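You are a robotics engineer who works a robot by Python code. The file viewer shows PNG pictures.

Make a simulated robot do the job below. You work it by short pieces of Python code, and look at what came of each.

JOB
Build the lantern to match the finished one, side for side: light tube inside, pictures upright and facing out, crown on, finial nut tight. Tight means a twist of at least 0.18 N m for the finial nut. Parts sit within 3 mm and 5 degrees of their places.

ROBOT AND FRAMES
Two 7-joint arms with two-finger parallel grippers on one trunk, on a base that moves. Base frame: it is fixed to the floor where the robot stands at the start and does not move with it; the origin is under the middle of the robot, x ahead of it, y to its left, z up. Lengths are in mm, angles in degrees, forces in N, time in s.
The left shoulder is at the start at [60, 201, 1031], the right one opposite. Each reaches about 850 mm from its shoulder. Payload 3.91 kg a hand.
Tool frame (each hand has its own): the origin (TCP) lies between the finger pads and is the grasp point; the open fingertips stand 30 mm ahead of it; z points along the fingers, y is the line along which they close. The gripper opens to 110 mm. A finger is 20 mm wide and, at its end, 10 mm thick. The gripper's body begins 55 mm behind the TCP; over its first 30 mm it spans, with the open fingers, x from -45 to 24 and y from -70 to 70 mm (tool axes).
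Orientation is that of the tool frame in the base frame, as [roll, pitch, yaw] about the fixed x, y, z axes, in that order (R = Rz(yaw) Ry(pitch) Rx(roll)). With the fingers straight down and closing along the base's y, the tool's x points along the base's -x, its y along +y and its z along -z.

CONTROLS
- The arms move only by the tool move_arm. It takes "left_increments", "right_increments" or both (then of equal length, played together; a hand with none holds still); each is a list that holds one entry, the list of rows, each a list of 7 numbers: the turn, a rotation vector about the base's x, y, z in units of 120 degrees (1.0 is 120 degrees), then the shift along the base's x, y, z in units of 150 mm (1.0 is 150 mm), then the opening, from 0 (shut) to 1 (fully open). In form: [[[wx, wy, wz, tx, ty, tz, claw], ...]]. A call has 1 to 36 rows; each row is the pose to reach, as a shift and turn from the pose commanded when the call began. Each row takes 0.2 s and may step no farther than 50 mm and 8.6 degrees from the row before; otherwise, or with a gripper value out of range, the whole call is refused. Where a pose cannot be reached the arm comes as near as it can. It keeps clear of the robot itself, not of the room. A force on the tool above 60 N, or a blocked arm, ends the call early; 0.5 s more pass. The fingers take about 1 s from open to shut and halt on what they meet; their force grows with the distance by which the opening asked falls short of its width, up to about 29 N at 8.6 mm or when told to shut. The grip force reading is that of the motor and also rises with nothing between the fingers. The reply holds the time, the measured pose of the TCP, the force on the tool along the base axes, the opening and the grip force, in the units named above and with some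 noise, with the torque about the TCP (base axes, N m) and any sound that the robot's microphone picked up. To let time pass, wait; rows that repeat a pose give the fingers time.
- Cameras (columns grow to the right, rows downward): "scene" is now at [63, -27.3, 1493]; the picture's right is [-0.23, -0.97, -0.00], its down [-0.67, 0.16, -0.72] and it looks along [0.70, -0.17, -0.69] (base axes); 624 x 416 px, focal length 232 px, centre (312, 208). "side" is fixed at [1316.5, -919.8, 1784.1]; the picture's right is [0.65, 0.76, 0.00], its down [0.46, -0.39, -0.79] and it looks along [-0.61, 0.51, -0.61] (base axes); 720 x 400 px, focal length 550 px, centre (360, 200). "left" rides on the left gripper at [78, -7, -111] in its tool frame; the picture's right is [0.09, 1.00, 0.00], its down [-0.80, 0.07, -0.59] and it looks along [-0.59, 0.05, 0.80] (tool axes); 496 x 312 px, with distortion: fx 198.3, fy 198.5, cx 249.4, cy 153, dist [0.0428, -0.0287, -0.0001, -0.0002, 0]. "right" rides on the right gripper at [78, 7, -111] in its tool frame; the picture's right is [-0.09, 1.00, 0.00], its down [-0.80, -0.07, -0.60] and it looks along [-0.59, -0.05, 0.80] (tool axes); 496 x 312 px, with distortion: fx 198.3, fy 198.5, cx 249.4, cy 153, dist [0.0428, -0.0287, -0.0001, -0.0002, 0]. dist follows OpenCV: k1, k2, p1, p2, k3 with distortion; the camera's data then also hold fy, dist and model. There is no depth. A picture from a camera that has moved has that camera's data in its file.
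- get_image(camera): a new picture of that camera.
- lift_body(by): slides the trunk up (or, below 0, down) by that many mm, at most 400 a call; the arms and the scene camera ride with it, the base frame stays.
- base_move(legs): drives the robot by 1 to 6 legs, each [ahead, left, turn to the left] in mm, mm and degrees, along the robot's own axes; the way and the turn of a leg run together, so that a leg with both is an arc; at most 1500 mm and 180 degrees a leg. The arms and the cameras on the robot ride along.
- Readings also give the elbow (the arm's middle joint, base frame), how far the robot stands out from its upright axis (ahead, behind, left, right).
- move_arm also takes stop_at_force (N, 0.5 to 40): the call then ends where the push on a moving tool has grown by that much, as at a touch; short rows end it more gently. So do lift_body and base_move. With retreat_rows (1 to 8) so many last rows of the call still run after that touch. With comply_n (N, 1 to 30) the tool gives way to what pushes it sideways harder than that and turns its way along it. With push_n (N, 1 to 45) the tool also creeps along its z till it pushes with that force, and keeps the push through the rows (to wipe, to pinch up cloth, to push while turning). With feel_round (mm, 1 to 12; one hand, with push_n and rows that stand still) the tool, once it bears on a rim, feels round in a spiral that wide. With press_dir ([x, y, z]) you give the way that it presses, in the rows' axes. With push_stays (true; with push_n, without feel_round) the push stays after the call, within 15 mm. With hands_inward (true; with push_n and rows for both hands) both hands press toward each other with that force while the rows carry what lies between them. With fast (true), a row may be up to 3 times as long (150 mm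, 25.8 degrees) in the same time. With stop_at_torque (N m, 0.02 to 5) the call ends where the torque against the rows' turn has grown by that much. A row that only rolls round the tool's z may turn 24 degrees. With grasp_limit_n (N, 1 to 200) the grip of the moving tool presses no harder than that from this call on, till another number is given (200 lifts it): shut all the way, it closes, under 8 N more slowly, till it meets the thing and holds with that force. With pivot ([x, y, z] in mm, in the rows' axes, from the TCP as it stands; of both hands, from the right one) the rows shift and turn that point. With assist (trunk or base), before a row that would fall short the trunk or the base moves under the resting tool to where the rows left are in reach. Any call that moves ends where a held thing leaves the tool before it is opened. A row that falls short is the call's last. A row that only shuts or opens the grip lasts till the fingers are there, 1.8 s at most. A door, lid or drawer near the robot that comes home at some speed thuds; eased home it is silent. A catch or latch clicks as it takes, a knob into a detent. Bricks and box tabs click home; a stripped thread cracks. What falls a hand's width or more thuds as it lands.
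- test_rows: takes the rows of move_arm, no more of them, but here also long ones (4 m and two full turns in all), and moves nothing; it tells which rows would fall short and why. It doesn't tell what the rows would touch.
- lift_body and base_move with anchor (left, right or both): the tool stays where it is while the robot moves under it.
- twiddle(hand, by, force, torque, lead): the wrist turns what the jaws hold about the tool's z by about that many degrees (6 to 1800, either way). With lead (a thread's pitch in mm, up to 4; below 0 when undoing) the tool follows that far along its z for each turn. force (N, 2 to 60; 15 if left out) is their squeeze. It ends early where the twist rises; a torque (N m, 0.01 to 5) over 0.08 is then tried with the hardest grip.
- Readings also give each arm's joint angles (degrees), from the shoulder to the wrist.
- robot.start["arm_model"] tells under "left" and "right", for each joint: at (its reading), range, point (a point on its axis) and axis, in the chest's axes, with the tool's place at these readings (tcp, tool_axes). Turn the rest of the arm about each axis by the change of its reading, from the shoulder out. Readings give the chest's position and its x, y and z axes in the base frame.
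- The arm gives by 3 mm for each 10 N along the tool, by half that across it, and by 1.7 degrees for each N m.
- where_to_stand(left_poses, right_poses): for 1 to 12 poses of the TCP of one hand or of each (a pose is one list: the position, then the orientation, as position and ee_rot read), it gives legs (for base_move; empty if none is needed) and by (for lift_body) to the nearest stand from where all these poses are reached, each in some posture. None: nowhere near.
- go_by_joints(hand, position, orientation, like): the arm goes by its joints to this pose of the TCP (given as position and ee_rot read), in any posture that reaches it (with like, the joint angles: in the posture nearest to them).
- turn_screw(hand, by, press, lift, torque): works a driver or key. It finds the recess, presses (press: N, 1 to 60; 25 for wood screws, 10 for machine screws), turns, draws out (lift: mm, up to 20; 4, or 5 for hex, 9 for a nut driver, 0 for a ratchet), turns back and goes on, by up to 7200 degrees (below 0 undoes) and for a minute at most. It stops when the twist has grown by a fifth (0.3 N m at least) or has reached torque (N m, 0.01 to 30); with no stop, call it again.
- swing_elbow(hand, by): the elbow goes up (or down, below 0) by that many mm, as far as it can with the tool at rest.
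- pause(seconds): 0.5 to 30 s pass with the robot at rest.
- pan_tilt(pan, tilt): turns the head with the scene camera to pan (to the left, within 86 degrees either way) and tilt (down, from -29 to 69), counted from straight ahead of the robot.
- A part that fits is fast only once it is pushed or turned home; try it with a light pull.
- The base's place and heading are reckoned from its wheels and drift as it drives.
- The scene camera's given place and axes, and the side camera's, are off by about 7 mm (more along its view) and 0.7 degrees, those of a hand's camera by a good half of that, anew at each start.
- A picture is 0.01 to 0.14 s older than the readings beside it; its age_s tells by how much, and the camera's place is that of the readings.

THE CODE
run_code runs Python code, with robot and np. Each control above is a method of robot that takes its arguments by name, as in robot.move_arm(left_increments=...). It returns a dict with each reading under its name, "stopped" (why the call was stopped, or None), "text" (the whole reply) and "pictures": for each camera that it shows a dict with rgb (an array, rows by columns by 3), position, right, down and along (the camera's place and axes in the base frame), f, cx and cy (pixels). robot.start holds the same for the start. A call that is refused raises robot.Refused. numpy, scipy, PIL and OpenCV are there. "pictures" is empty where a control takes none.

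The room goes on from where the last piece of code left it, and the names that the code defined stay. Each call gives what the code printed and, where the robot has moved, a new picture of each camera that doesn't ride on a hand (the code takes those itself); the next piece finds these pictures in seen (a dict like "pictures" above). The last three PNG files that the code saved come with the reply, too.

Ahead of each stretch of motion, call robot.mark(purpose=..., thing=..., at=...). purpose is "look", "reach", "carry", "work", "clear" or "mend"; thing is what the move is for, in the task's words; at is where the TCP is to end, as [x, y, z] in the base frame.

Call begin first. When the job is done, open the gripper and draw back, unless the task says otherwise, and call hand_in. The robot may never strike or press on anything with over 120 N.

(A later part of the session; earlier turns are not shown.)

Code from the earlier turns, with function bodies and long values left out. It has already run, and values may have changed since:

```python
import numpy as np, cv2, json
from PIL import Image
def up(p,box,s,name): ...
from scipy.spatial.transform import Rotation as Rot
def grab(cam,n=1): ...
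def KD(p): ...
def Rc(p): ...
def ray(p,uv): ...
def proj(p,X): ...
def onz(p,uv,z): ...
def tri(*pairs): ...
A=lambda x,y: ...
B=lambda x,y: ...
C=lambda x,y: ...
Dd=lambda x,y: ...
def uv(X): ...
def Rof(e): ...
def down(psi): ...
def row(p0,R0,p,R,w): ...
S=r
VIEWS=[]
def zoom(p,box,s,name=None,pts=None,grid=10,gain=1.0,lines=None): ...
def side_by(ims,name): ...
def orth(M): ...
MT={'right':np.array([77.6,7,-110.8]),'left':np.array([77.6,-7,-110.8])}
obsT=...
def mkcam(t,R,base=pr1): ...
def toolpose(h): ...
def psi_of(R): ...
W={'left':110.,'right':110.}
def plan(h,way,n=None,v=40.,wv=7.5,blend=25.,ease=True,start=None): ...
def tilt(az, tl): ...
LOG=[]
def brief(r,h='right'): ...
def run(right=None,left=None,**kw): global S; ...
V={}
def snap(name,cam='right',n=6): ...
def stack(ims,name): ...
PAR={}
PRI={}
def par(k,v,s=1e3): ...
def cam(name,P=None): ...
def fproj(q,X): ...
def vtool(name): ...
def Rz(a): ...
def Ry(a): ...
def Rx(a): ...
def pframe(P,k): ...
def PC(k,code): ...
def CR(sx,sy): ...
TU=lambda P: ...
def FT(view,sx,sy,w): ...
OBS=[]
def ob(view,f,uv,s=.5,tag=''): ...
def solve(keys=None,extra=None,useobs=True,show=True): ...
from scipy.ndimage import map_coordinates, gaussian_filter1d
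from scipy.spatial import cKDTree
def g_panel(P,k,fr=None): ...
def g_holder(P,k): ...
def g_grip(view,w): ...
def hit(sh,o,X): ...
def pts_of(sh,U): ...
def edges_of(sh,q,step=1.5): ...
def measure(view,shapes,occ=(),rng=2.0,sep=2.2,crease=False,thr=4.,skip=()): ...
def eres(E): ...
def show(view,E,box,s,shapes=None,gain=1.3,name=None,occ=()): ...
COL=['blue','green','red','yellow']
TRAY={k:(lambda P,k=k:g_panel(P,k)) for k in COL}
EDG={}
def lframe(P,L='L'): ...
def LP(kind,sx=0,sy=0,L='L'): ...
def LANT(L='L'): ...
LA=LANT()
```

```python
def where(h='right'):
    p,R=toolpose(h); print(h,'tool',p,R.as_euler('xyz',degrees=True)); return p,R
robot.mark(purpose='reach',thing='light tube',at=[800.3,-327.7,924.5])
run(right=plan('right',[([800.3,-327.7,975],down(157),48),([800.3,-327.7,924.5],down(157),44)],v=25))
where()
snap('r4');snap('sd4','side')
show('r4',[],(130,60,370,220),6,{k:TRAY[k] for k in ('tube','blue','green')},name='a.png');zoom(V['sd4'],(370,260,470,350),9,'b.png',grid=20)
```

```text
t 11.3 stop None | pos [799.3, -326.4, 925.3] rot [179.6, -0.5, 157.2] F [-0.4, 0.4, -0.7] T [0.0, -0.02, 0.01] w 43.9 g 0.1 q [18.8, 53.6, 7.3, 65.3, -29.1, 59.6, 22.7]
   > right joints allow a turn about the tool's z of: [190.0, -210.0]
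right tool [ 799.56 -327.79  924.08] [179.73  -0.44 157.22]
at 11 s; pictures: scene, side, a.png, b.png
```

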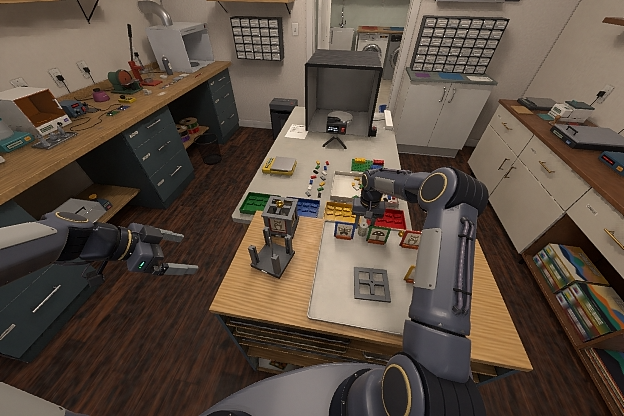

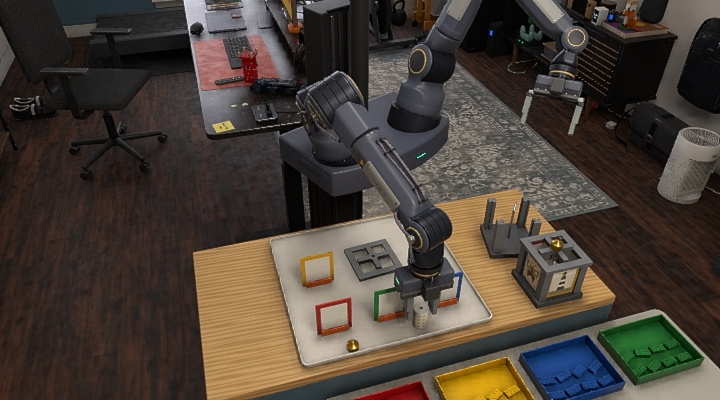

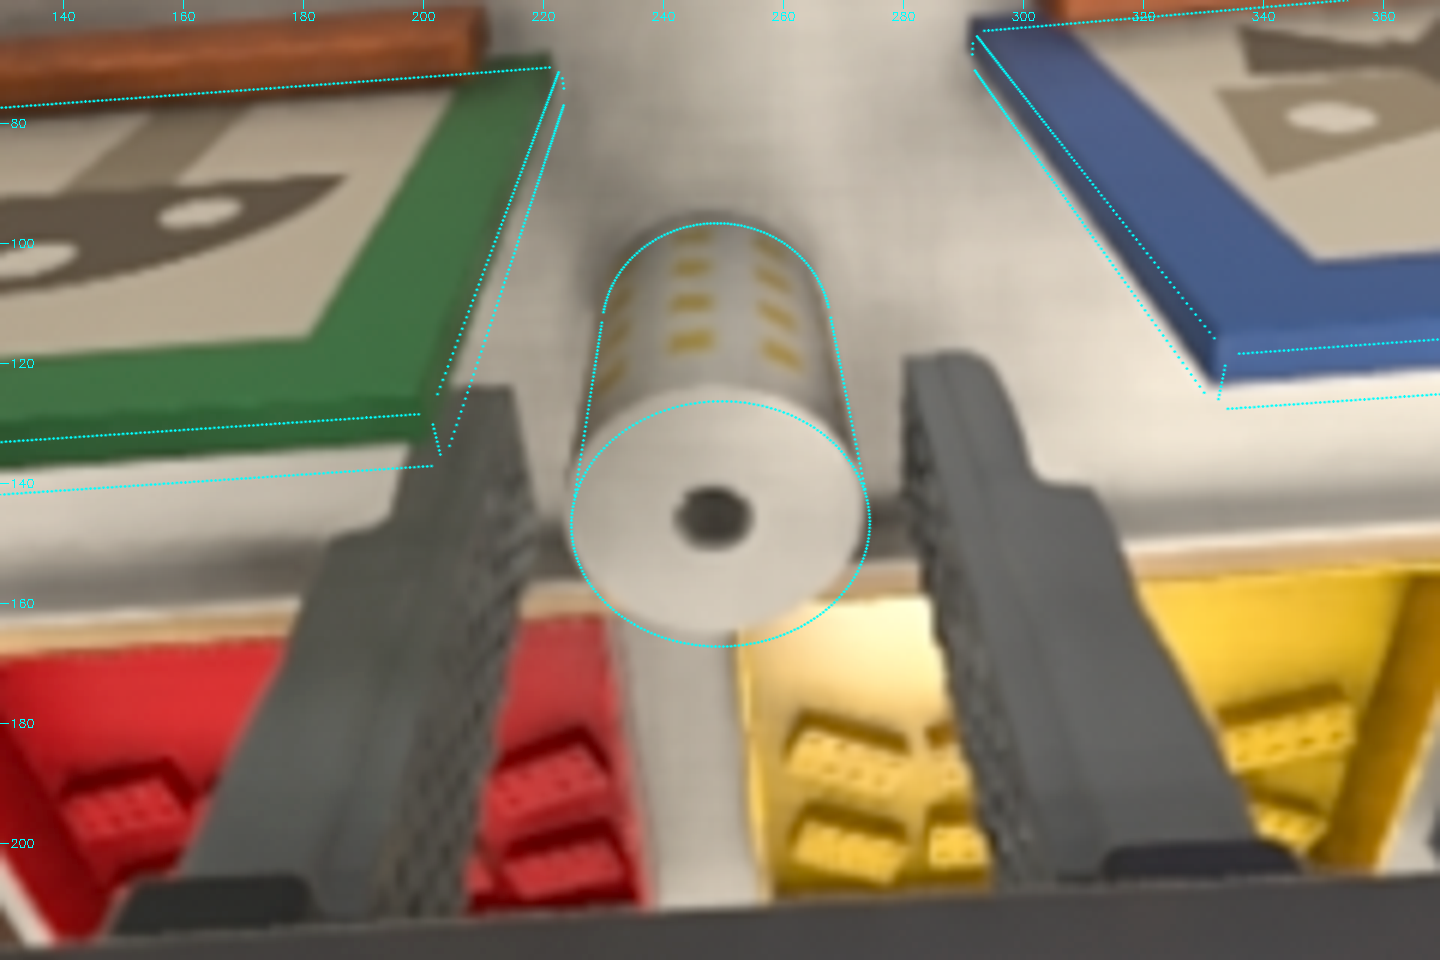

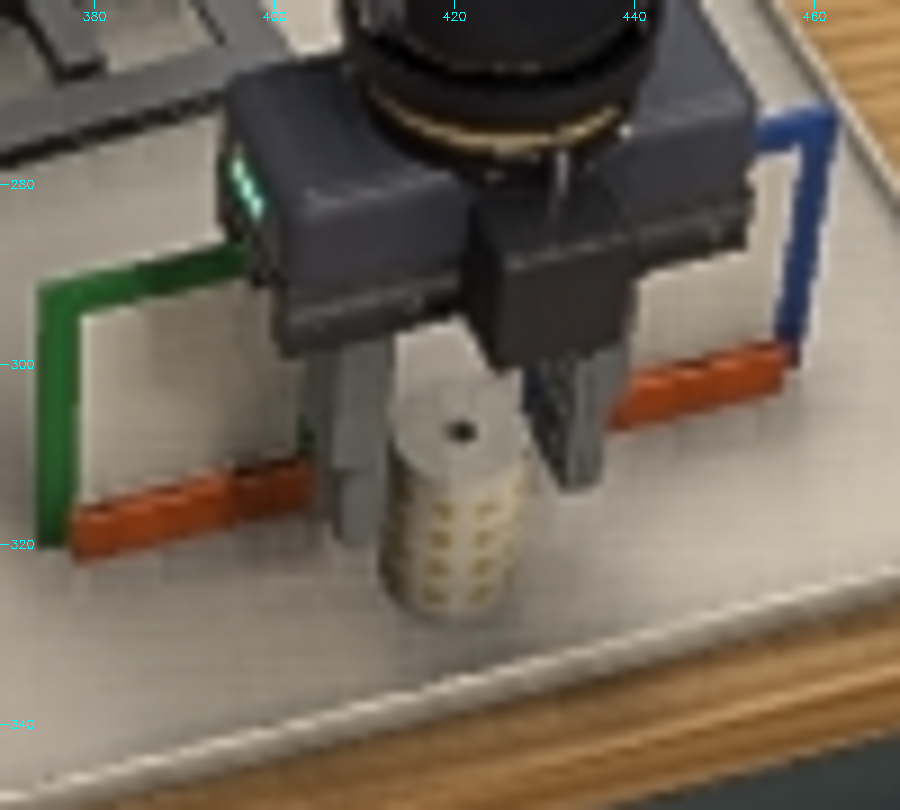

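```python
for k,c,x,y in [('green','tlf',200.2,125.7),('green','tlb',200.8,132.8),('green','blf',221.2,68.3),('blue','trf',332.5,115.3),('blue','trb',332.2,123.5),('blue','brf',291.2,62.5)]: ob('r4',PC(k,c),(x,y),.5,k+c)
ob('r4',TU,(248.3,145.7),.2,'tube')
ob('r4',FT('r4',1,-1,44),(214.7,123.8),.4,'tip');ob('r4',FT('r4',1,1,44),(280.3,118.8),.4,'tip')
def allE(): return eres(sum(EDG.values(),[]))
s=solve(extra=allE(),show=False)
EDG['r4']=measure('r4',TRAY,g_grip('r4',44),rng=2)
s=solve(extra=allE()); print(s.cost)
bak=dict(PAR)
def free(v,st=.6,sr=.15):
    for i in range(6):
        if f'{v}_d{i}' not in PAR: par(f'{v}_d{i}',0,st if i<3 else sr)
for v in ('r1','r2','r3','r4','l1','l2'): free(v)
s=solve(extra=allE()); print(s.cost)
for v in ('r1','r2','r3','r4'): print(v,np.array([PAR[f'{v}_d{i}'] for i in range(6)]))
for h,p,R,pm,em in LOG:
    print(h,R.inv().apply(pm-p),(R.inv()*Rof(em)).as_rotvec(degrees=True))
show('r4',EDG['r4'],(130,50,370,220),6,{k:TRAY[k] for k in ('tube','blue','green')},name='a.png');
```

```text
right_t0=-1.19(0.19) right_r0=0.05(0.03) right_t1=-6.17(0.23) right_r1=0.46(0.03) right_t2=18.19(0.50) right_r2=-0.29(0.03) right_f=-0.01(0.00) right_b=-0.26(0.10) left_t0=6.38(0.35) left_r0=-0.06(0.07) left_t1=1.17(0.36) left_r1=-0.27(0.06) left_t2=0.30(0.69) left_r2=-0.26(0.10) left_b=-0.30(0.12) side_t0=-1.85(2.33) side_r0=0.38(0.12) side_t1=4.59(2.62) side_r1=-0.38(0.10) side_t2=-12.35(2.80) side_r2=0.01(0.07) side_b=-0.11(0.10) scene_t0=-4.84(3.17) scene_r0=-1.28(0.22) scene_t1=2.84(3.08) scene_r1=0.21(0.20) scene_t2=5.62(1.96) scene_r2=-0.63(0.09) scene_b=-0.20(0.09) blue_x=794.71(0.25) blue_y=-248.02(0.18) blue_a=-23.29(0.09) blue_l=0.43(0.09) green_x=745.31(0.25) green_y=-364.04(0.21) green_a=-23.12(0.09) green_l=0.41(0.10) red_x=695.75(0.29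) red_y=-479.95(0.31) red_a=-23.60(0.15) red_l=0.41(0.12) yellow_x=562.46(0.33) yellow_y=-423.38(0.34) yellow_a=-23.01(0.21) yellow_l=0.55(0.21) tz=862.28(0.48) pw=75.42(0.14) ph=87.25(0.28) pt=3.82(0.09) cr_x=587.17(0.32) cr_y=-275.81(0.32) cr_a=-19.39(0.20) cr_s=113.27(0.49) cr_h=7.29(0.73) cr_H=14.13(2.35) tu_x=799.42(0.24) tu_y=-328.18(0.18) tu_h=48.61(0.32) tu_r=16.31(0.07) fx=9.61(0.13) L_x=755.37(0.24) L_y=28.96(0.35) L_a=-37.40(0.10) bz=861.27(0.49) ls=57.50(0.17) lt=14.89(0.39) lo=52.01(0.10) li=34.27(0.10) lh=89.17(0.30) rh=110.21(1.15) | rms 0.56
427.3485051299583
right_t0=-1.40(0.40) right_r0=-0.24(0.11) right_t1=-8.11(0.46) right_r1=0.73(0.10) right_t2=17.85(0.70) right_r2=-0.41(0.11) right_f=0.00(0.00) right_b=-0.31(0.10) left_t0=6.49(0.63) left_r0=-0.11(0.14) left_t1=0.45(0.65) left_r1=-0.33(0.13) left_t2=1.27(0.83) left_r2=-0.14(0.15) left_b=-0.26(0.12) side_t0=-4.07(2.59) side_r0=0.43(0.13) side_t1=7.23(2.87) side_r1=-0.23(0.12) side_t2=-4.56(3.10) side_r2=-0.06(0.08) side_b=-0.10(0.10) scene_t0=-2.83(3.29) scene_r0=-1.28(0.22) scene_t1=3.49(3.13) scene_r1=0.08(0.21) scene_t2=9.18(2.09) scene_r2=-0.62(0.11) scene_b=-0.13(0.09) blue_x=794.69(0.42) blue_y=-248.16(0.28) blue_a=-22.87(0.14) blue_l=-0.24(0.13) green_x=746.12(0.37) green_y=-363.46(0.29) green_a=-22.85(0.14) green_l=-0.23(0.14) red_x=697.73(0.48) red_y=-478.56(0.43) red_a=-23.15(0.18) red_l=-0.17(0.16) yellow_x=564.28(0.50) yellow_y=-422.54(0.43) yellow_a=-22.82(0.24) yellow_l=0.07(0.23) tz=861.60(0.75) pw=74.79(0.18) ph=86.90(0.31) pt=3.77(0.09) cr_x=588.34(0.43) cr_y=-275.54(0.42) cr_a=-19.26(0.22) cr_s=112.11(0.53) cr_h=8.14(0.80) cr_H=14.67(2.34) tu_x=799.34(0.39) tu_y=-327.57(0.27) tu_h=48.47(0.33) tu_r=16.11(0.07) fx=9.65(0.13) L_x=755.74(0.61) L_y=28.48(0.54) L_a=-37.43(0.11) bz=860.91(0.92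) ls=57.31(0.18) lt=14.89(0.39) lo=51.82(0.11) li=34.19(0.11) lh=88.88(0.33) rh=110.01(1.16) r1_d0=0.70(0.45) r1_d1=-0.14(0.41) r1_d2=0.20(0.50) r1_d3=0.08(0.09) r1_d4=0.04(0.10) r1_d5=-0.04(0.09) r2_d0=-0.27(0.49) r2_d1=0.58(0.48) r2_d2=0.29(0.44) r2_d3=0.02(0.10) r2_d4=0.05(0.11) r2_d5=0.04(0.09) r3_d0=-0.65(0.40) r3_d1=-0.19(0.41) r3_d2=-0.43(0.38) r3_d3=-0.04(0.10) r3_d4=0.06(0.10) r3_d5=0.10(0.09) r4_d0=0.34(0.37) r4_d1=0.01(0.38) r4_d2=-0.14(0.39) r4_d3=-0.05(0.10) r4_d4=-0.15(0.10) r4_d5=-0.03(0.09) l1_d3=-0.03(0.12) l1_d4=-0.05(0.12) l1_d5=-0.04(0.12) l2_d3=0.03(0.12) l2_d4=0.04(0.12) l2_d5=0.02(0.12) | rms 0.47
306.8995359798682
r1 [ 0.7  -0.14  0.2   0.08  0.04 -0.04]
r2 [-0.27  0.58  0.29  0.02  0.05  0.04]
r3 [-0.65 -0.19 -0.43 -0.04  0.06  0.1 ]
r4 [ 0.34  0.01 -0.14 -0.05 -0.15 -0.03]
right [1.66 0.31 0.2 ] [-0.28 -0.03 -0.13]
left [-0.7  -0.29 -0.93] [-0.1   0.07 -0.08]
right [ 1.12 -0.22 -0.58] [-0.18  0.03 -0.05]
left [-0.8  -0.2  -0.98] [-0.09  0.07 -0.08]
right [ 0.79  1.18 -1.21] [-0.13  0.06  0.02]
left [-0.7  -0.24 -1.07] [-0.11  0.07 -0.08]
at 11 s; pictures: a.png
```

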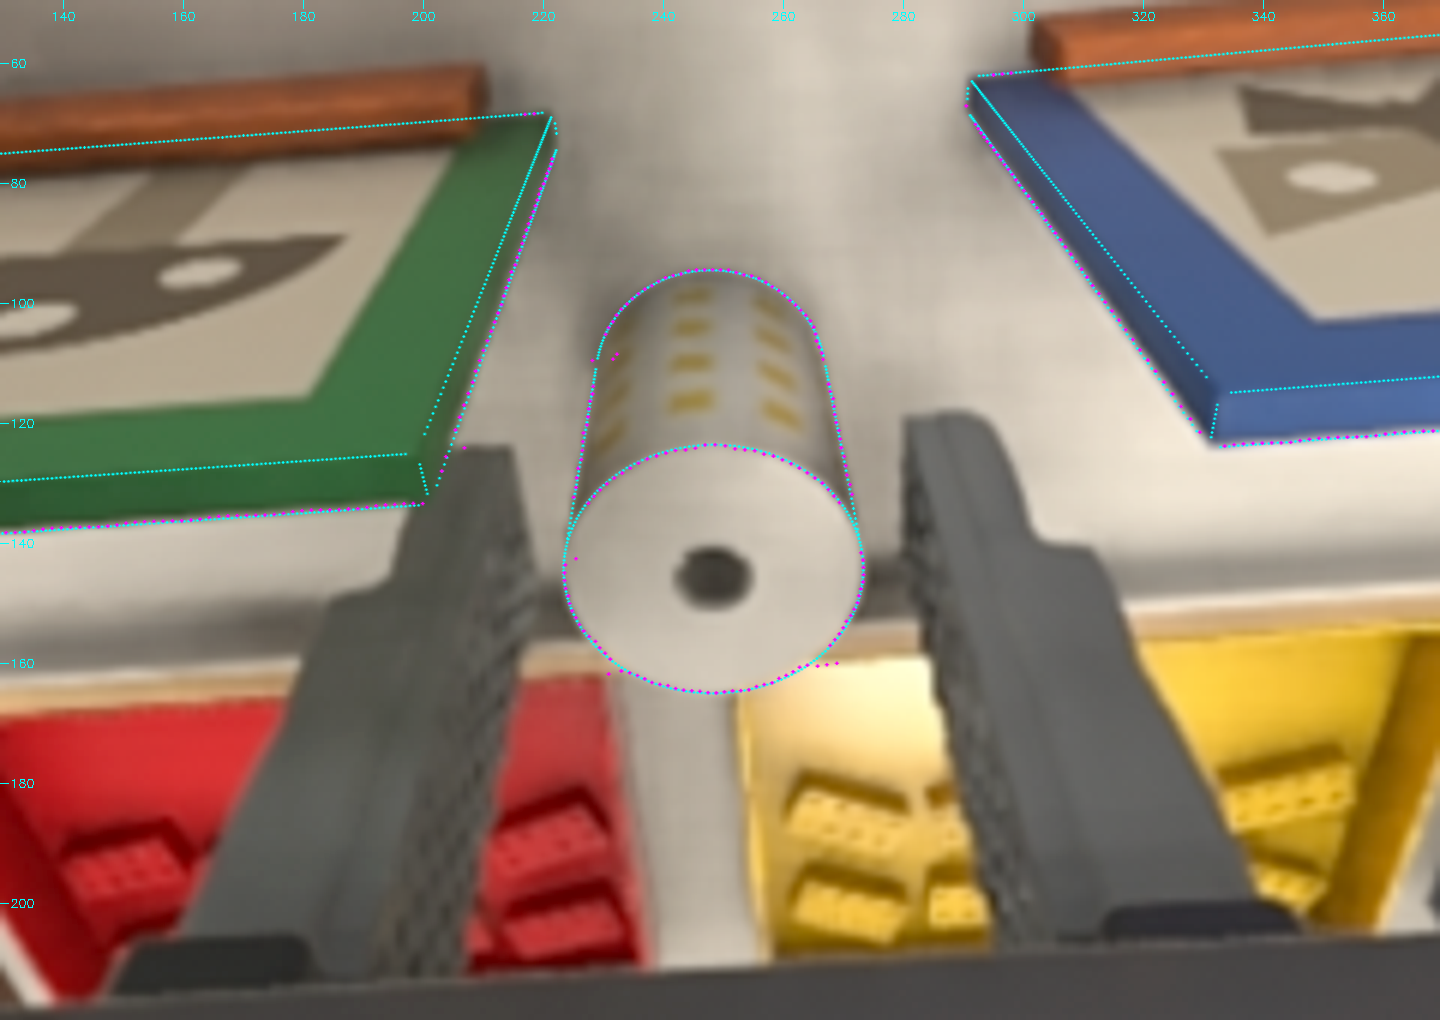

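```python
RD={'r1':(VIEWS[0][1],VIEWS[0][2]),'r2':LOG[0][3:],'r3':LOG[2][3:],'r4':LOG[4][3:]}
bak=dict(PAR)
for al in (0,.5,1):
    for v,(pm,em) in RD.items():
        t,R=vtool(v);Rm=Rof(em).as_matrix()
        d=np.r_[(pm+Rm@MT['right'])-V[v]['position'],Rot.from_matrix(Rm@R.T).as_rotvec(degrees=True)]
        if al==0: print(v,d)
        for i in range(6): PAR[f'{v}_d{i}']=al*d[i]
    keys=[k for k in PAR if not(k[0]=='r' and k[2:4]=='_d')]
    s=solve(keys,extra=allE(),show=False);print(al,s.cost,[round(PAR[k],2) for k in PAR if k.startswith(('right','tu_','tz'))])
PAR.update(bak)
print(S['chest position'],S['chest axes'],S['robot x, y, heading'])
```

```text
r1 [-0.32  1.17  0.27 -0.07 -0.02  0.08]
r2 [-1.76  0.31 -0.22  0.25 -0.14  0.13]
r3 [-1.23 -0.17  0.65  0.18 -0.04  0.05]
r4 [-0.23  1.14  1.32  0.14  0.01 -0.02]
0 407.96117000296573 [np.float64(-0.81), np.float64(0.06), np.float64(-6.66), np.float64(0.43), np.float64(19.48), np.float64(-0.33), np.float64(-0.01), np.float64(-0.26), np.float64(860.62), np.float64(799.97), np.float64(-328.15), np.float64(48.67), np.float64(16.34), np.float64(4.0)]
0.5 360.23071669194013 [np.float64(-1.58), np.float64(0.0), np.float64(-6.79), np.float64(0.54), np.float64(19.62), np.float64(-0.22), np.float64(-0.01), np.float64(-0.3), np.float64(860.89), np.float64(799.73), np.float64(-327.99), np.float64(48.85), np.float64(16.29), np.float64(4.0)]
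1 352.92666641633554 [np.float64(-2.34), np.float64(-0.06), np.float64(-6.92), np.float64(0.65), np.float64(19.71), np.float64(-0.09), np.float64(-0.01), np.float64(-0.33), np.float64(861.14), np.float64(799.51), np.float64(-327.81), np.float64(49.04), np.float64(16.25), np.float64(4.0)]
[215.0, 21.0, 1131.2] [[1.0, -0.0003, -0.0022], [0.0003, 1.0, 0.0002], [0.0022, -0.0002, 1.0]] [209.0, 25.5, 0.0]
at 11 s; pictures: none, as the robot has not moved
```

```python
def grip(w,h='right',**kw):
    rows=[[0,0,0,0,0,0,w/110]]
    return run(**{h:rows},**kw)
robot.mark(purpose='reach',thing='light tube',at=[799.6,-327.8,924])
grip(0,grasp_limit_n=18)
snap('r5');where()
robot.mark(purpose='carry',thing='light tube',at=[755,28,938])
p,R=toolpose('right')
run(right=plan('right',[(p+[0,0,125],down(157),0),([770,-150,1075],down(150),0),([742,-8,1070],down(142.6),0)]))
where()
snap('r6');snap('l6','left');snap('sd6','side');snap('sc6','scene')
show('r6',[],(150,0,400,200),5,LA,name='a.png');side_by([zoom(V['r5'],(200,80,300,180),7),zoom(V['r6'],(200,80,300,180),7)],'b.png')
```

```text
t 12.8 stop None | pos [799.2, -326.0, 925.7] rot [179.6, 0.0, 157.2] F [0.1, 0.5, 1.7] T [-0.01, 0.08, 0.01] w 30.2 g 17.2 q [18.7, 53.3, 7.2, 65.7, -29.1, 59.2, 22.8]
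   > right joints allow a turn about the tool's z of: [190.0, -210.0]
right tool [ 799.87 -327.38  926.3 ] [179.6    0.03 157.33]
t 16.4 stop None | pos [742.6, -7.5, 1069.9] rot [-180.0, -0.4, 142.9] F [0.4, 0.4, -0.1] T [0.02, 0.0, 0.04] w 30.1 g 17.2 q [-18.8, 46.4, 8.9, 74.0, -25.6, 71.1, 73.4]
   > right joints allow a turn about the tool's z of: [150.0, -260.0]
right tool [ 742.76   -7.72 1069.36] [-179.88   -0.41  142.87]
at 16 s; pictures: scene, side, a.png, b.png
```

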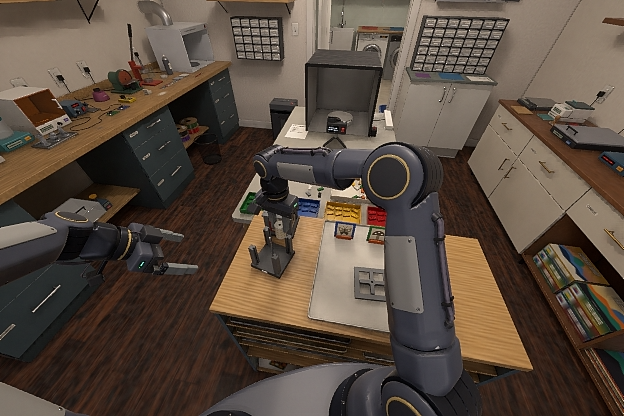

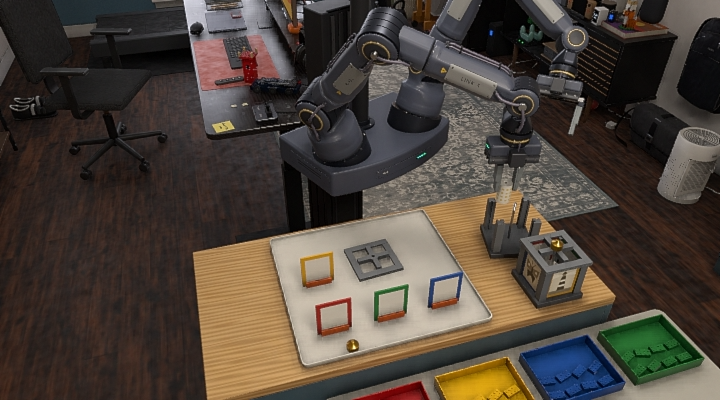

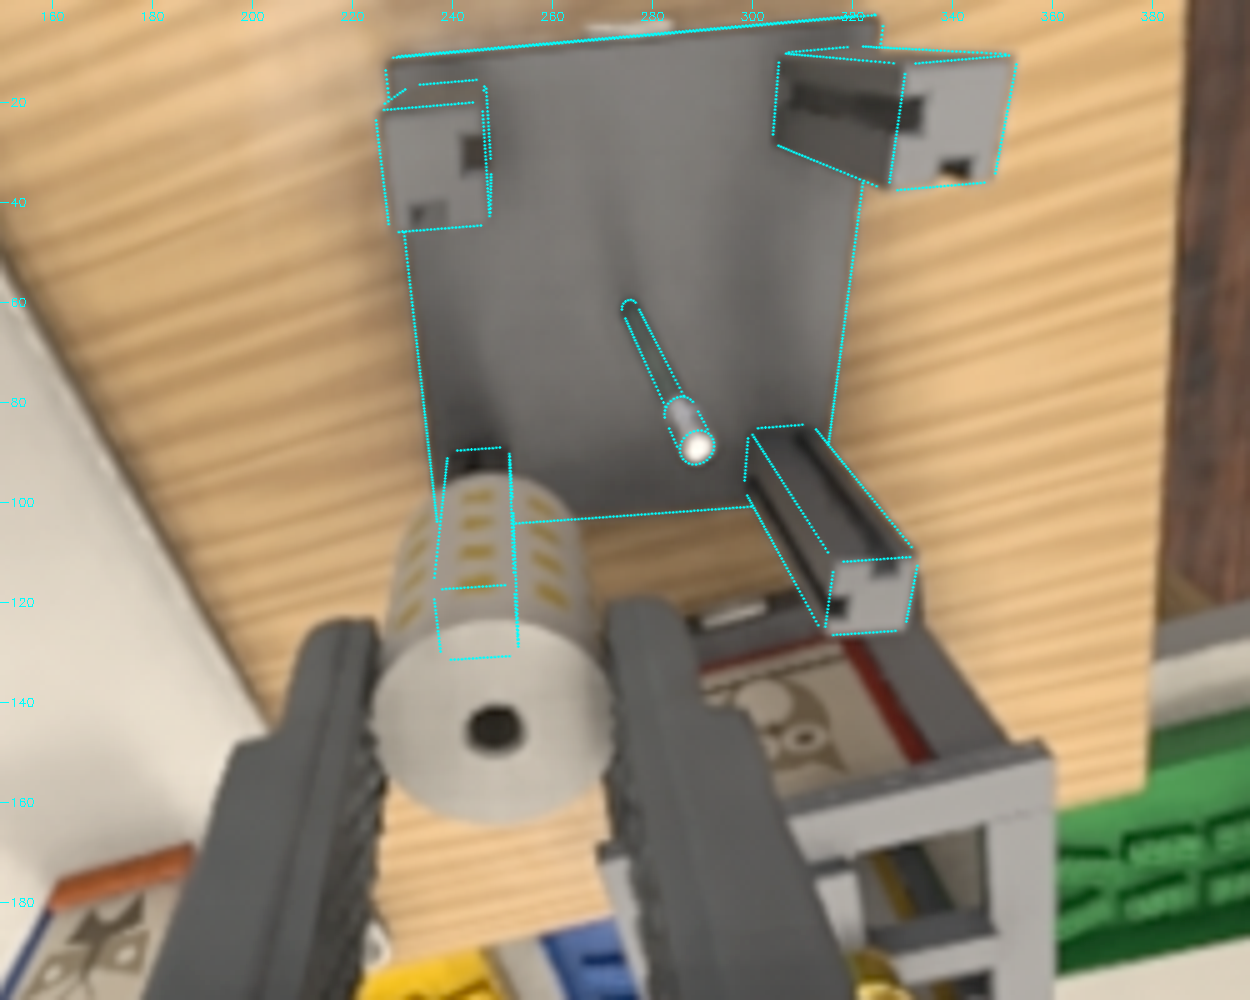

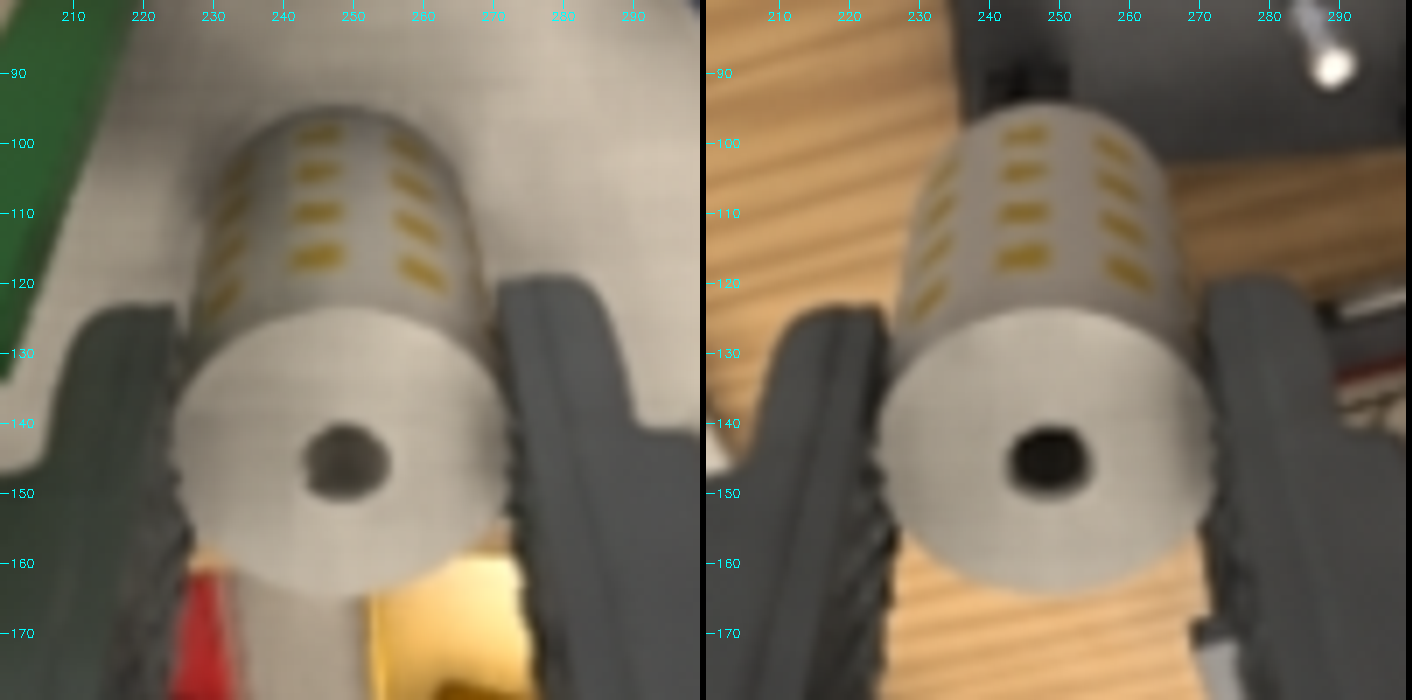

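```python
def ttool(view,P):
    # tool frame of a view, including its per-view correction
    t,R=vtool(view)
    if view+'_d0' in P:
        dR=Rot.from_rotvec([P[f'{view}_d{i}'] for i in range(3,6)],degrees=True).as_matrix();c=np.array(V[view]['position'])
        t=c+np.array([P[f'{view}_d{i}'] for i in range(3)])+dR@(t-c);R=dR@R
    return t,R
# fingertip observations must ride with the corrected tool frame
def FT(view,sx,sy,w):
    def f(P):
        t,R=ttool(view,P); return t+R@np.array([sx*P['fx'],sy*w/2,P['fz']])
    return f
OBS[:]=[o for o in OBS if o[4]!='tip']
for h,v in (('right','r1'),('left','l1')):
    for (sx,sy),q in zip([(1,-1),(-1,-1),(1,1),(-1,1)],obsT[h]): ob(v,FT(v,sx,sy,110),q,.5,'tip')
ob('r4',FT('r4',1,-1,44),(214.7,123.8),.4,'tip');ob('r4',FT('r4',1,1,44),(280.3,118.8),.4,'tip')
def held(view,k,P):
    t,R=ttool(view,P); Rh=R@Rx(P[k+'_hrx'])@Ry(P[k+'_hry'])@Rz(P[k+'_hrz'])
    return t+R@np.array([P[k+'_hx_'],P[k+'_hy_'],P[k+'_hz_']]),Rh
def hpar(k,x,y,z,sx=3,sy=.5,sz=2,rx=.5,ry=1,rz=.01):
    par(k+'_hx_',x,sx);par(k+'_hy_',y,sy);par(k+'_hz_',z,sz);par(k+'_hrx',0,rx);par(k+'_hry',0,ry);par(k+'_hrz',0,rz)
t,R=ttool('r4',PAR); x=R.T@(np.array([PAR['tu_x'],PAR['tu_y'],PAR['tz']])-t); print('tube bottom in tool at r4',x)
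hpar('tube',*x,sz=.7)
HT=lambda v:{'htube':lambda P:('cyl',*held(v,'tube',P),P['tu_r'],-P['tu_h'],0)}
free('r5',1.5,.4);free('r6');free('l6')
sh6={**LA,**HT('r6')}
EDG['r5']=measure('r5',{k:v for k,v in TRAY.items() if k!='tube'},g_grip('r5',30),rng=3)
ob('r6',LP('r'),(289.0,88.9),.3,'rodtop')
for it in range(2):
    EDG['r6']=measure('r6',sh6,g_grip('r6',31),rng=1.8,crease=True,thr=3)
    s=solve(extra=allE(),show=it==1)
show('r6',EDG['r6'],(210,0,370,170),8,sh6,name='a.png');
tb,Rb=held('r6','tube',PAR);print('tube bottom',tb,Rb[:,2],'rod top',LP('r')(PAR))
```

```text
tube bottom in tool at r4 [ 0.59 -0.33 62.56]
right_t0=-1.34(0.29) right_r0=-0.33(0.10) right_t1=-7.65(0.33) right_r1=0.73(0.09) right_t2=17.62(0.50) right_r2=-0.32(0.09) right_f=0.00(0.00) right_b=-0.29(0.09) left_t0=6.35(0.55) left_r0=-0.12(0.16) left_t1=0.75(0.53) left_r1=-0.27(0.16) left_t2=1.41(0.66) left_r2=-0.13(0.13) left_b=-0.21(0.11) side_t0=-4.48(2.62) side_r0=0.32(0.12) side_t1=4.60(2.73) side_r1=-0.19(0.12) side_t2=-4.61(3.09) side_r2=-0.03(0.09) side_b=-0.05(0.09) scene_t0=-3.01(3.22) scene_r0=-1.23(0.22) scene_t1=3.28(3.10) scene_r1=0.10(0.20) scene_t2=9.42(2.05) scene_r2=-0.62(0.11) scene_b=-0.10(0.09) blue_x=795.50(0.48) blue_y=-248.59(0.41) blue_a=-22.86(0.13) blue_l=-0.41(0.13) green_x=746.85(0.50) green_y=-363.73(0.43) green_a=-22.93(0.13) green_l=-0.38(0.13) red_x=698.29(0.61) red_y=-478.69(0.54) red_a=-23.12(0.18) red_l=-0.29(0.15) yellow_x=564.95(0.59) yellow_y=-422.60(0.54) yellow_a=-22.85(0.24) yellow_l=-0.06(0.23) tz=862.33(0.62) pw=74.60(0.17) ph=86.97(0.28) pt=3.84(0.09) cr_x=589.06(0.49) cr_y=-275.72(0.50) cr_a=-19.30(0.22) cr_s=112.21(0.52) cr_h=7.74(0.78) cr_H=14.43(2.34) tu_x=799.88(0.49) tu_y=-327.85(0.41) tu_h=48.72(0.30) tu_r=16.00(0.07) fx=9.66(0.13) L_x=756.55(0.52)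 L_y=28.19(0.47) L_a=-37.40(0.10) bz=861.65(0.72) ls=57.54(0.13) lt=14.29(0.35) lo=51.66(0.09) li=34.22(0.07) lh=89.30(0.29) rh=109.62(0.70) r1_d1=-0.20(0.52) r1_d3=0.04(0.09) r1_d4=0.06(0.09) r1_d5=-0.01(0.08) r2_d0=-0.33(0.49) r2_d1=0.60(0.48) r2_d2=0.35(0.43) r2_d3=0.00(0.09) r2_d4=0.07(0.10) r2_d5=0.07(0.08) r3_d0=-0.55(0.39) r3_d1=-0.28(0.41) r3_d2=-0.25(0.37) r3_d3=-0.08(0.10) r3_d4=0.09(0.10) r3_d5=0.11(0.08) r4_d0=0.59(0.37) r4_d1=-0.14(0.36) r4_d2=0.18(0.37) r4_d3=-0.07(0.09) r4_d4=-0.13(0.09) r4_d5=-0.02(0.08) l1_d3=-0.07(0.12) l1_d4=-0.09(0.11) l1_d5=-0.06(0.12) l2_d0=0.00(0.54) l2_d2=0.03(0.53) l2_d3=0.03(0.11) l2_d4=0.01(0.12) l2_d5=0.04(0.11) tube_hx_=-0.63(0.36) tube_hy_=-0.71(0.19) tube_hz_=63.33(0.54) tube_hrx=0.38(0.26) tube_hry=-0.47(0.33) r5_d0=0.25(0.40) r5_d1=0.13(0.39) r5_d2=-1.21(0.38) r5_d3=-0.16(0.10) r5_d4=-0.06(0.12) r5_d5=-0.09(0.09) r6_d0=-0.28(0.45) r6_d1=0.01(0.45) r6_d2=0.25(0.45) r6_d3=0.07(0.09) r6_d4=-0.03(0.09) r6_d5=-0.11(0.10) | rms 0.5
tube bottom [ 742.11   -8.4  1006.25] [-0.   -0.01 -1.  ] rod top [756.55  28.19 985.56]
at 16 s; pictures: a.png
```

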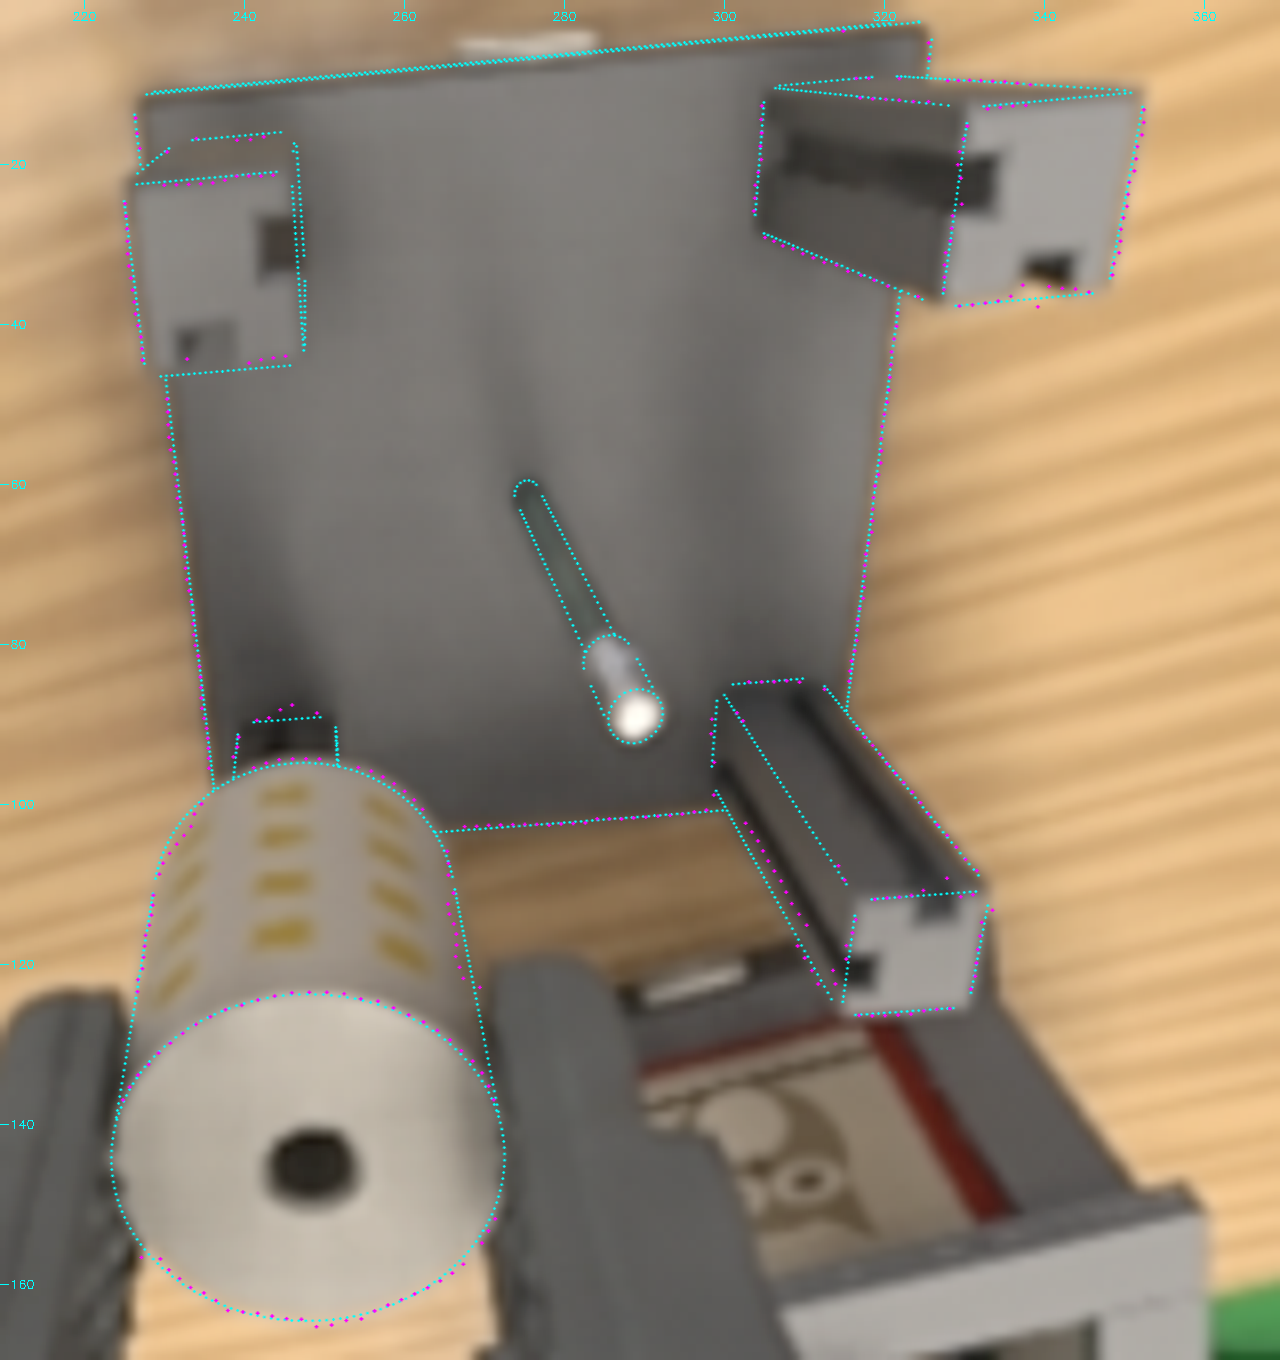

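```python
def cur(view):
    t,R=ttool(view,PAR); return t,Rot.from_matrix(R)
def tool_for(k,pos,Rw):
    Rh=Rx(PAR[k+'_hrx'])@Ry(PAR[k+'_hry'])@Rz(PAR[k+'_hrz']);Rt=Rw@Rh.T
    return np.array(pos)-Rt@np.array([PAR[k+'_hx_'],PAR[k+'_hy_'],PAR[k+'_hz_']]),Rot.from_matrix(Rt)
top=LP('r')(PAR)
p1,R1=tool_for('tube',top+[0,0,3.5],down(142.6).as_matrix());print(p1)
robot.mark(purpose='carry',thing='light tube',at=[756,28,939])
run(right=plan('right',[(p1+[0,0,10],R1,0),(p1,R1,0)],v=18,blend=6,start=cur('r6')))
where()
def look(n,cams='rls'):
    snap('r'+n);free('r'+n)
    if 'l' in cams: snap('l'+n,'left')
    if 's' in cams: snap('sd'+n,'side')
look('7')
def local(v,shapes,keys=(),rng=2.,crease=True,thr=3,w=None,it=2,sep=2.2,pr=True):
    for i in range(it):
        EDG[v]=measure(v,shapes,g_grip(v,w if w else V[v]['w']+1),rng=rng if i==0 else 1.5,crease=crease,thr=thr,sep=sep)
        solve([f'{v}_d{i}' for i in range(6)]+list(keys),extra=eres(EDG[v]),useobs=False,show=pr and i==it-1)
sh7={**LA,**HT('r7')}
local('r7',sh7)
tb,Rb=held('r7','tube',PAR);print('tube bottom',tb,Rb[:,2],'rod top',LP('r')(PAR))
show('r7',EDG['r7'],(170,0,330,170),7,sh7,name='a.png');
side_by([show('sd7',[],(490,170,545,240),12,sh7),zoom(V['sd7'],(490,170,545,240),12)],'b.png')
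```

```text
[ 756.64   28.48 1052.4 ]
t 17.7 stop None | pos [757.2, 29.2, 1051.7] rot [179.7, -0.4, 142.4] F [0.3, 0.4, -1.1] T [-0.02, 0.01, -0.03] w 30.1 g 16.6 q [-21.6, 52.6, 8.4, 68.0, -25.5, 71.1, 75.7]
   > right joints allow a turn about the tool's z of: [140.0, -260.0]
right tool [ 757.02   29.39 1051.27] [179.79  -0.22 142.41]
r7_d0=0.02(0.23) r7_d1=-1.20(0.23) r7_d2=0.40(0.21) r7_d3=0.08(0.06) r7_d4=0.05(0.06) r7_d5=-0.03(0.05) | rms 0.72
tube bottom [756.88  27.79 988.22] [ 0. -0. -1.] rod top [756.55  28.19 985.56]
at 18 s; pictures: scene, side, a.png, b.png
```

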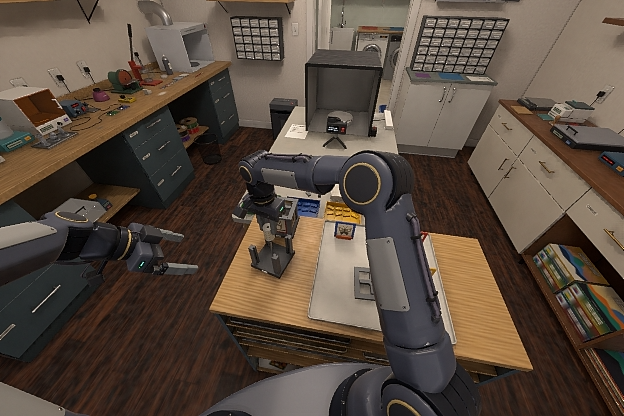

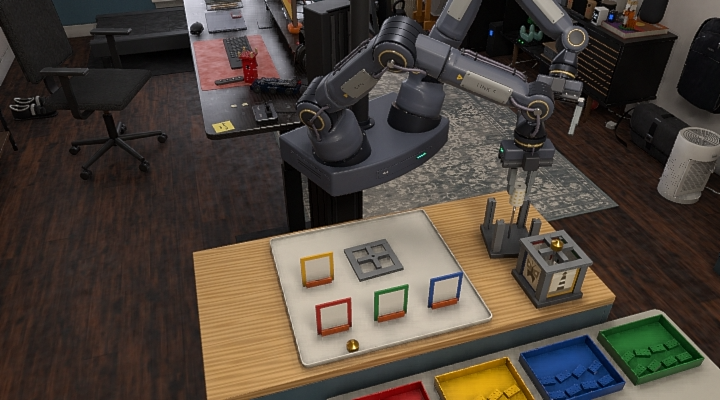

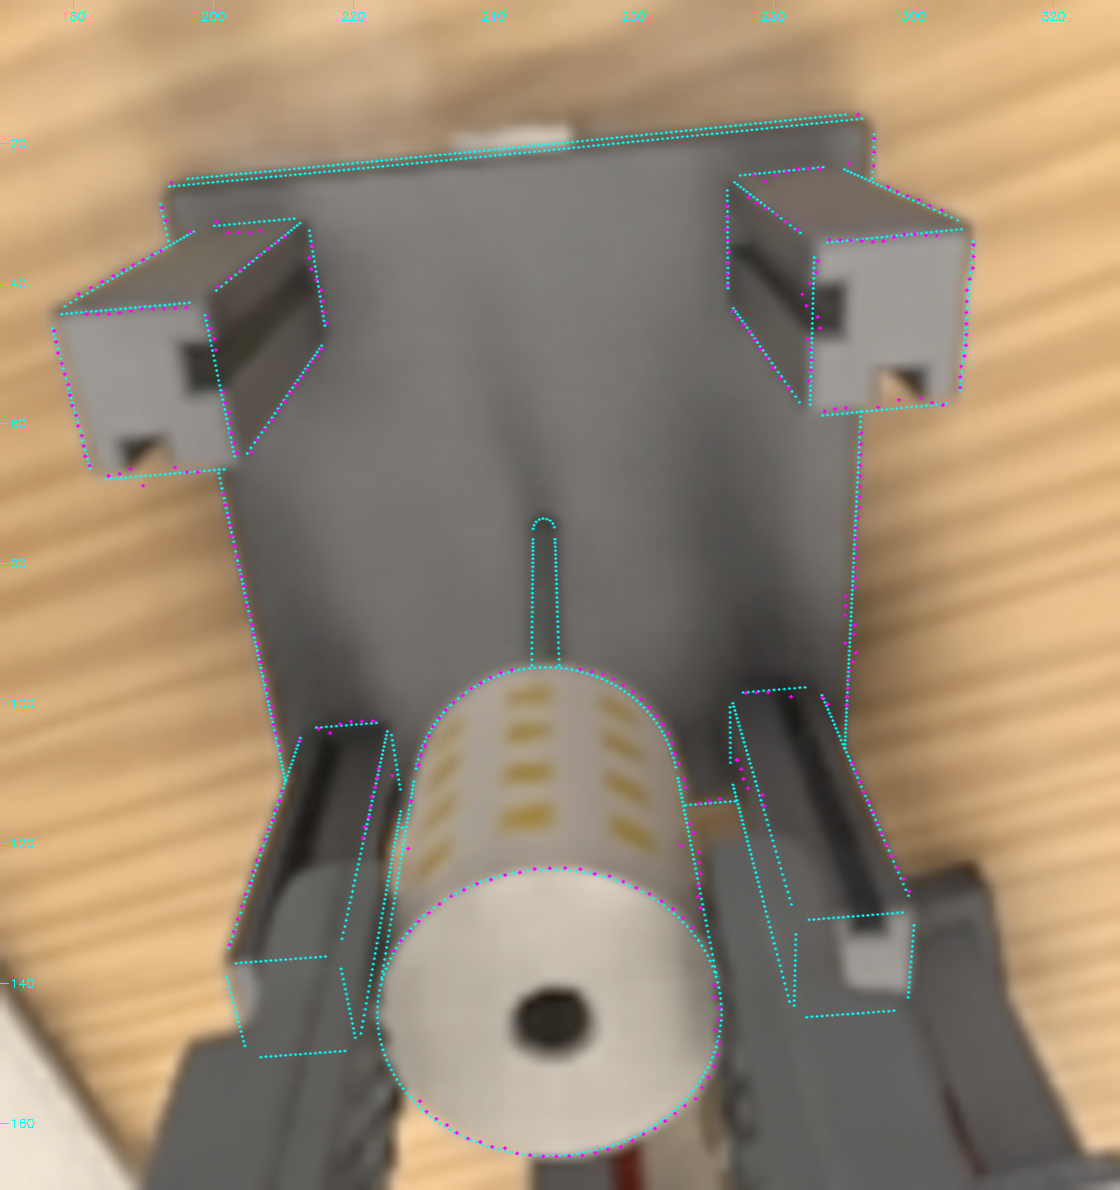

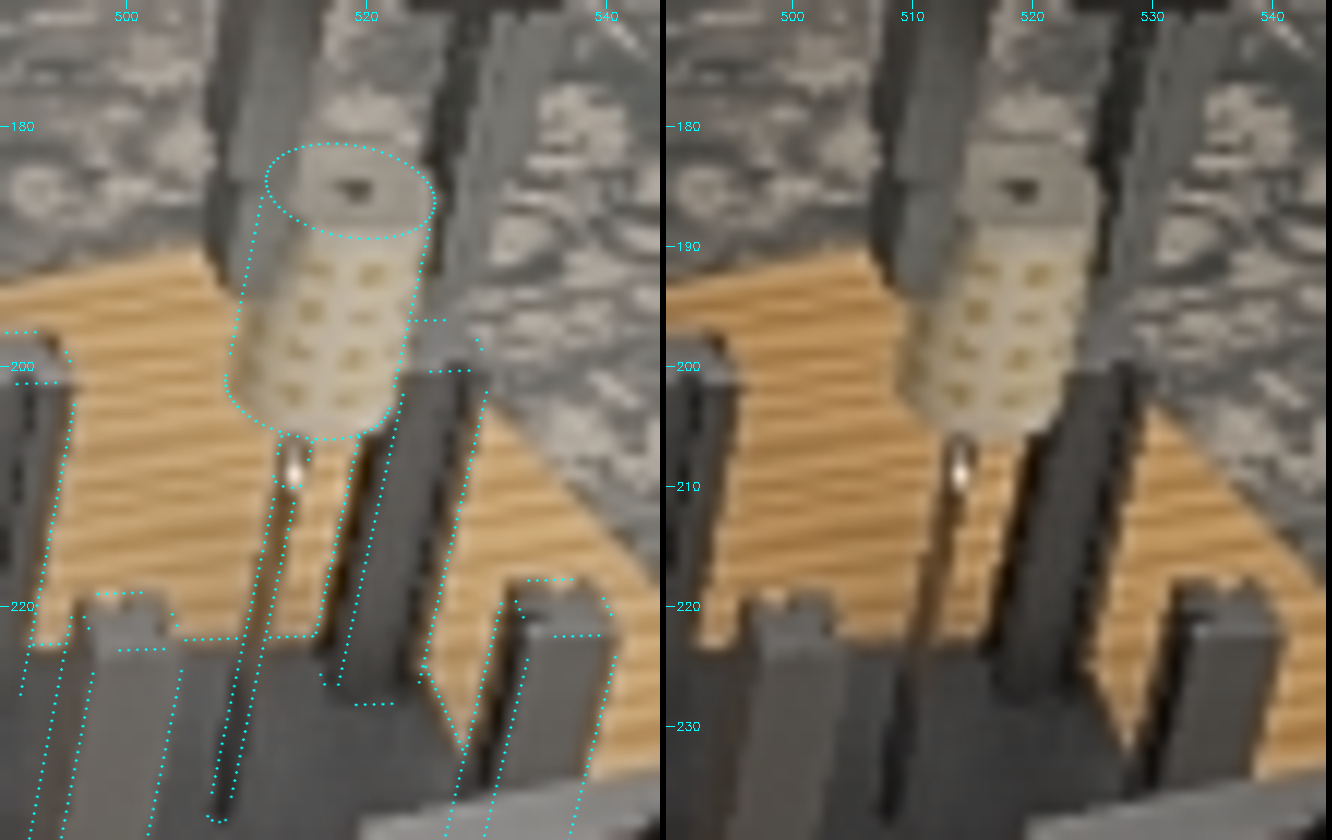

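```python
def rel(ds,w=None,h='right',rots=None):
    w=W[h] if w is None else w
    return [list(np.zeros(3) if rots is None else np.array(rots[i])/120)+list(np.array(d,float)/150)+[w/110] for i,d in enumerate(ds)]
robot.mark(purpose='carry',thing='light tube',at=[756,28,938])
dx=np.array([-.3,.4,0])
run(right=rel([dx+[0,0,-z] for z in (1,3,6,10,20,40,60,80,100,108,111,113,114.5)]),stop_at_force=4)
where()
look('8')
sh8={**LA,**HT('r8')}
local('r8',sh8,keys=['tube_hz_'])
tb,Rb=held('r8','tube',PAR);print('tube bottom',tb,Rb[:,2],'floor',LP('f')(PAR))
show('r8',EDG['r8'],(100,0,400,220),4,sh8,name='a.png');
side_by([show('sd8',[],(480,180,545,260),10,sh8),zoom(V['l8'],(195,35,285,130),8,gain=1.5)],'b.png')
```

```text
t 23.8 stop stopped in row 13 (right hand): the force on the tool changed by as much as was asked; the commanded pose now lies on the row's line, as far along as the tool got | pos [755.8, 28.4, 938.9] rot [179.7, -0.4, 142.4] F [0.0, 0.6, -0.4] T [0.0, 0.02, 0.01] w 30.1 g 17.0 q [-18.6, 61.7, 6.5, 72.7, -28.9, 57.0, 78.0]
   > right joints allow a turn about the tool's z of: [140.0, -270.0]
   > stopped in row 13 (right hand): the force on the tool changed by as much as was asked; the commanded pose now lies on the row's line, as far along as the tool got
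right tool [756.03  29.   939.63] [179.74  -0.25 142.39]
r8_d0=0.04(0.08) r8_d1=0.63(0.08) r8_d2=-0.14(0.05) r8_d3=-0.45(0.04) r8_d4=-0.13(0.04) r8_d5=-0.09(0.04) tube_hz_=63.52(0.21) | rms 0.87
tube bottom [756.41  27.62 876.52] [ 0.   -0.01 -1.  ] floor [756.55  28.19 875.95]
at 24 s; pictures: scene, side, a.png, b.png
```

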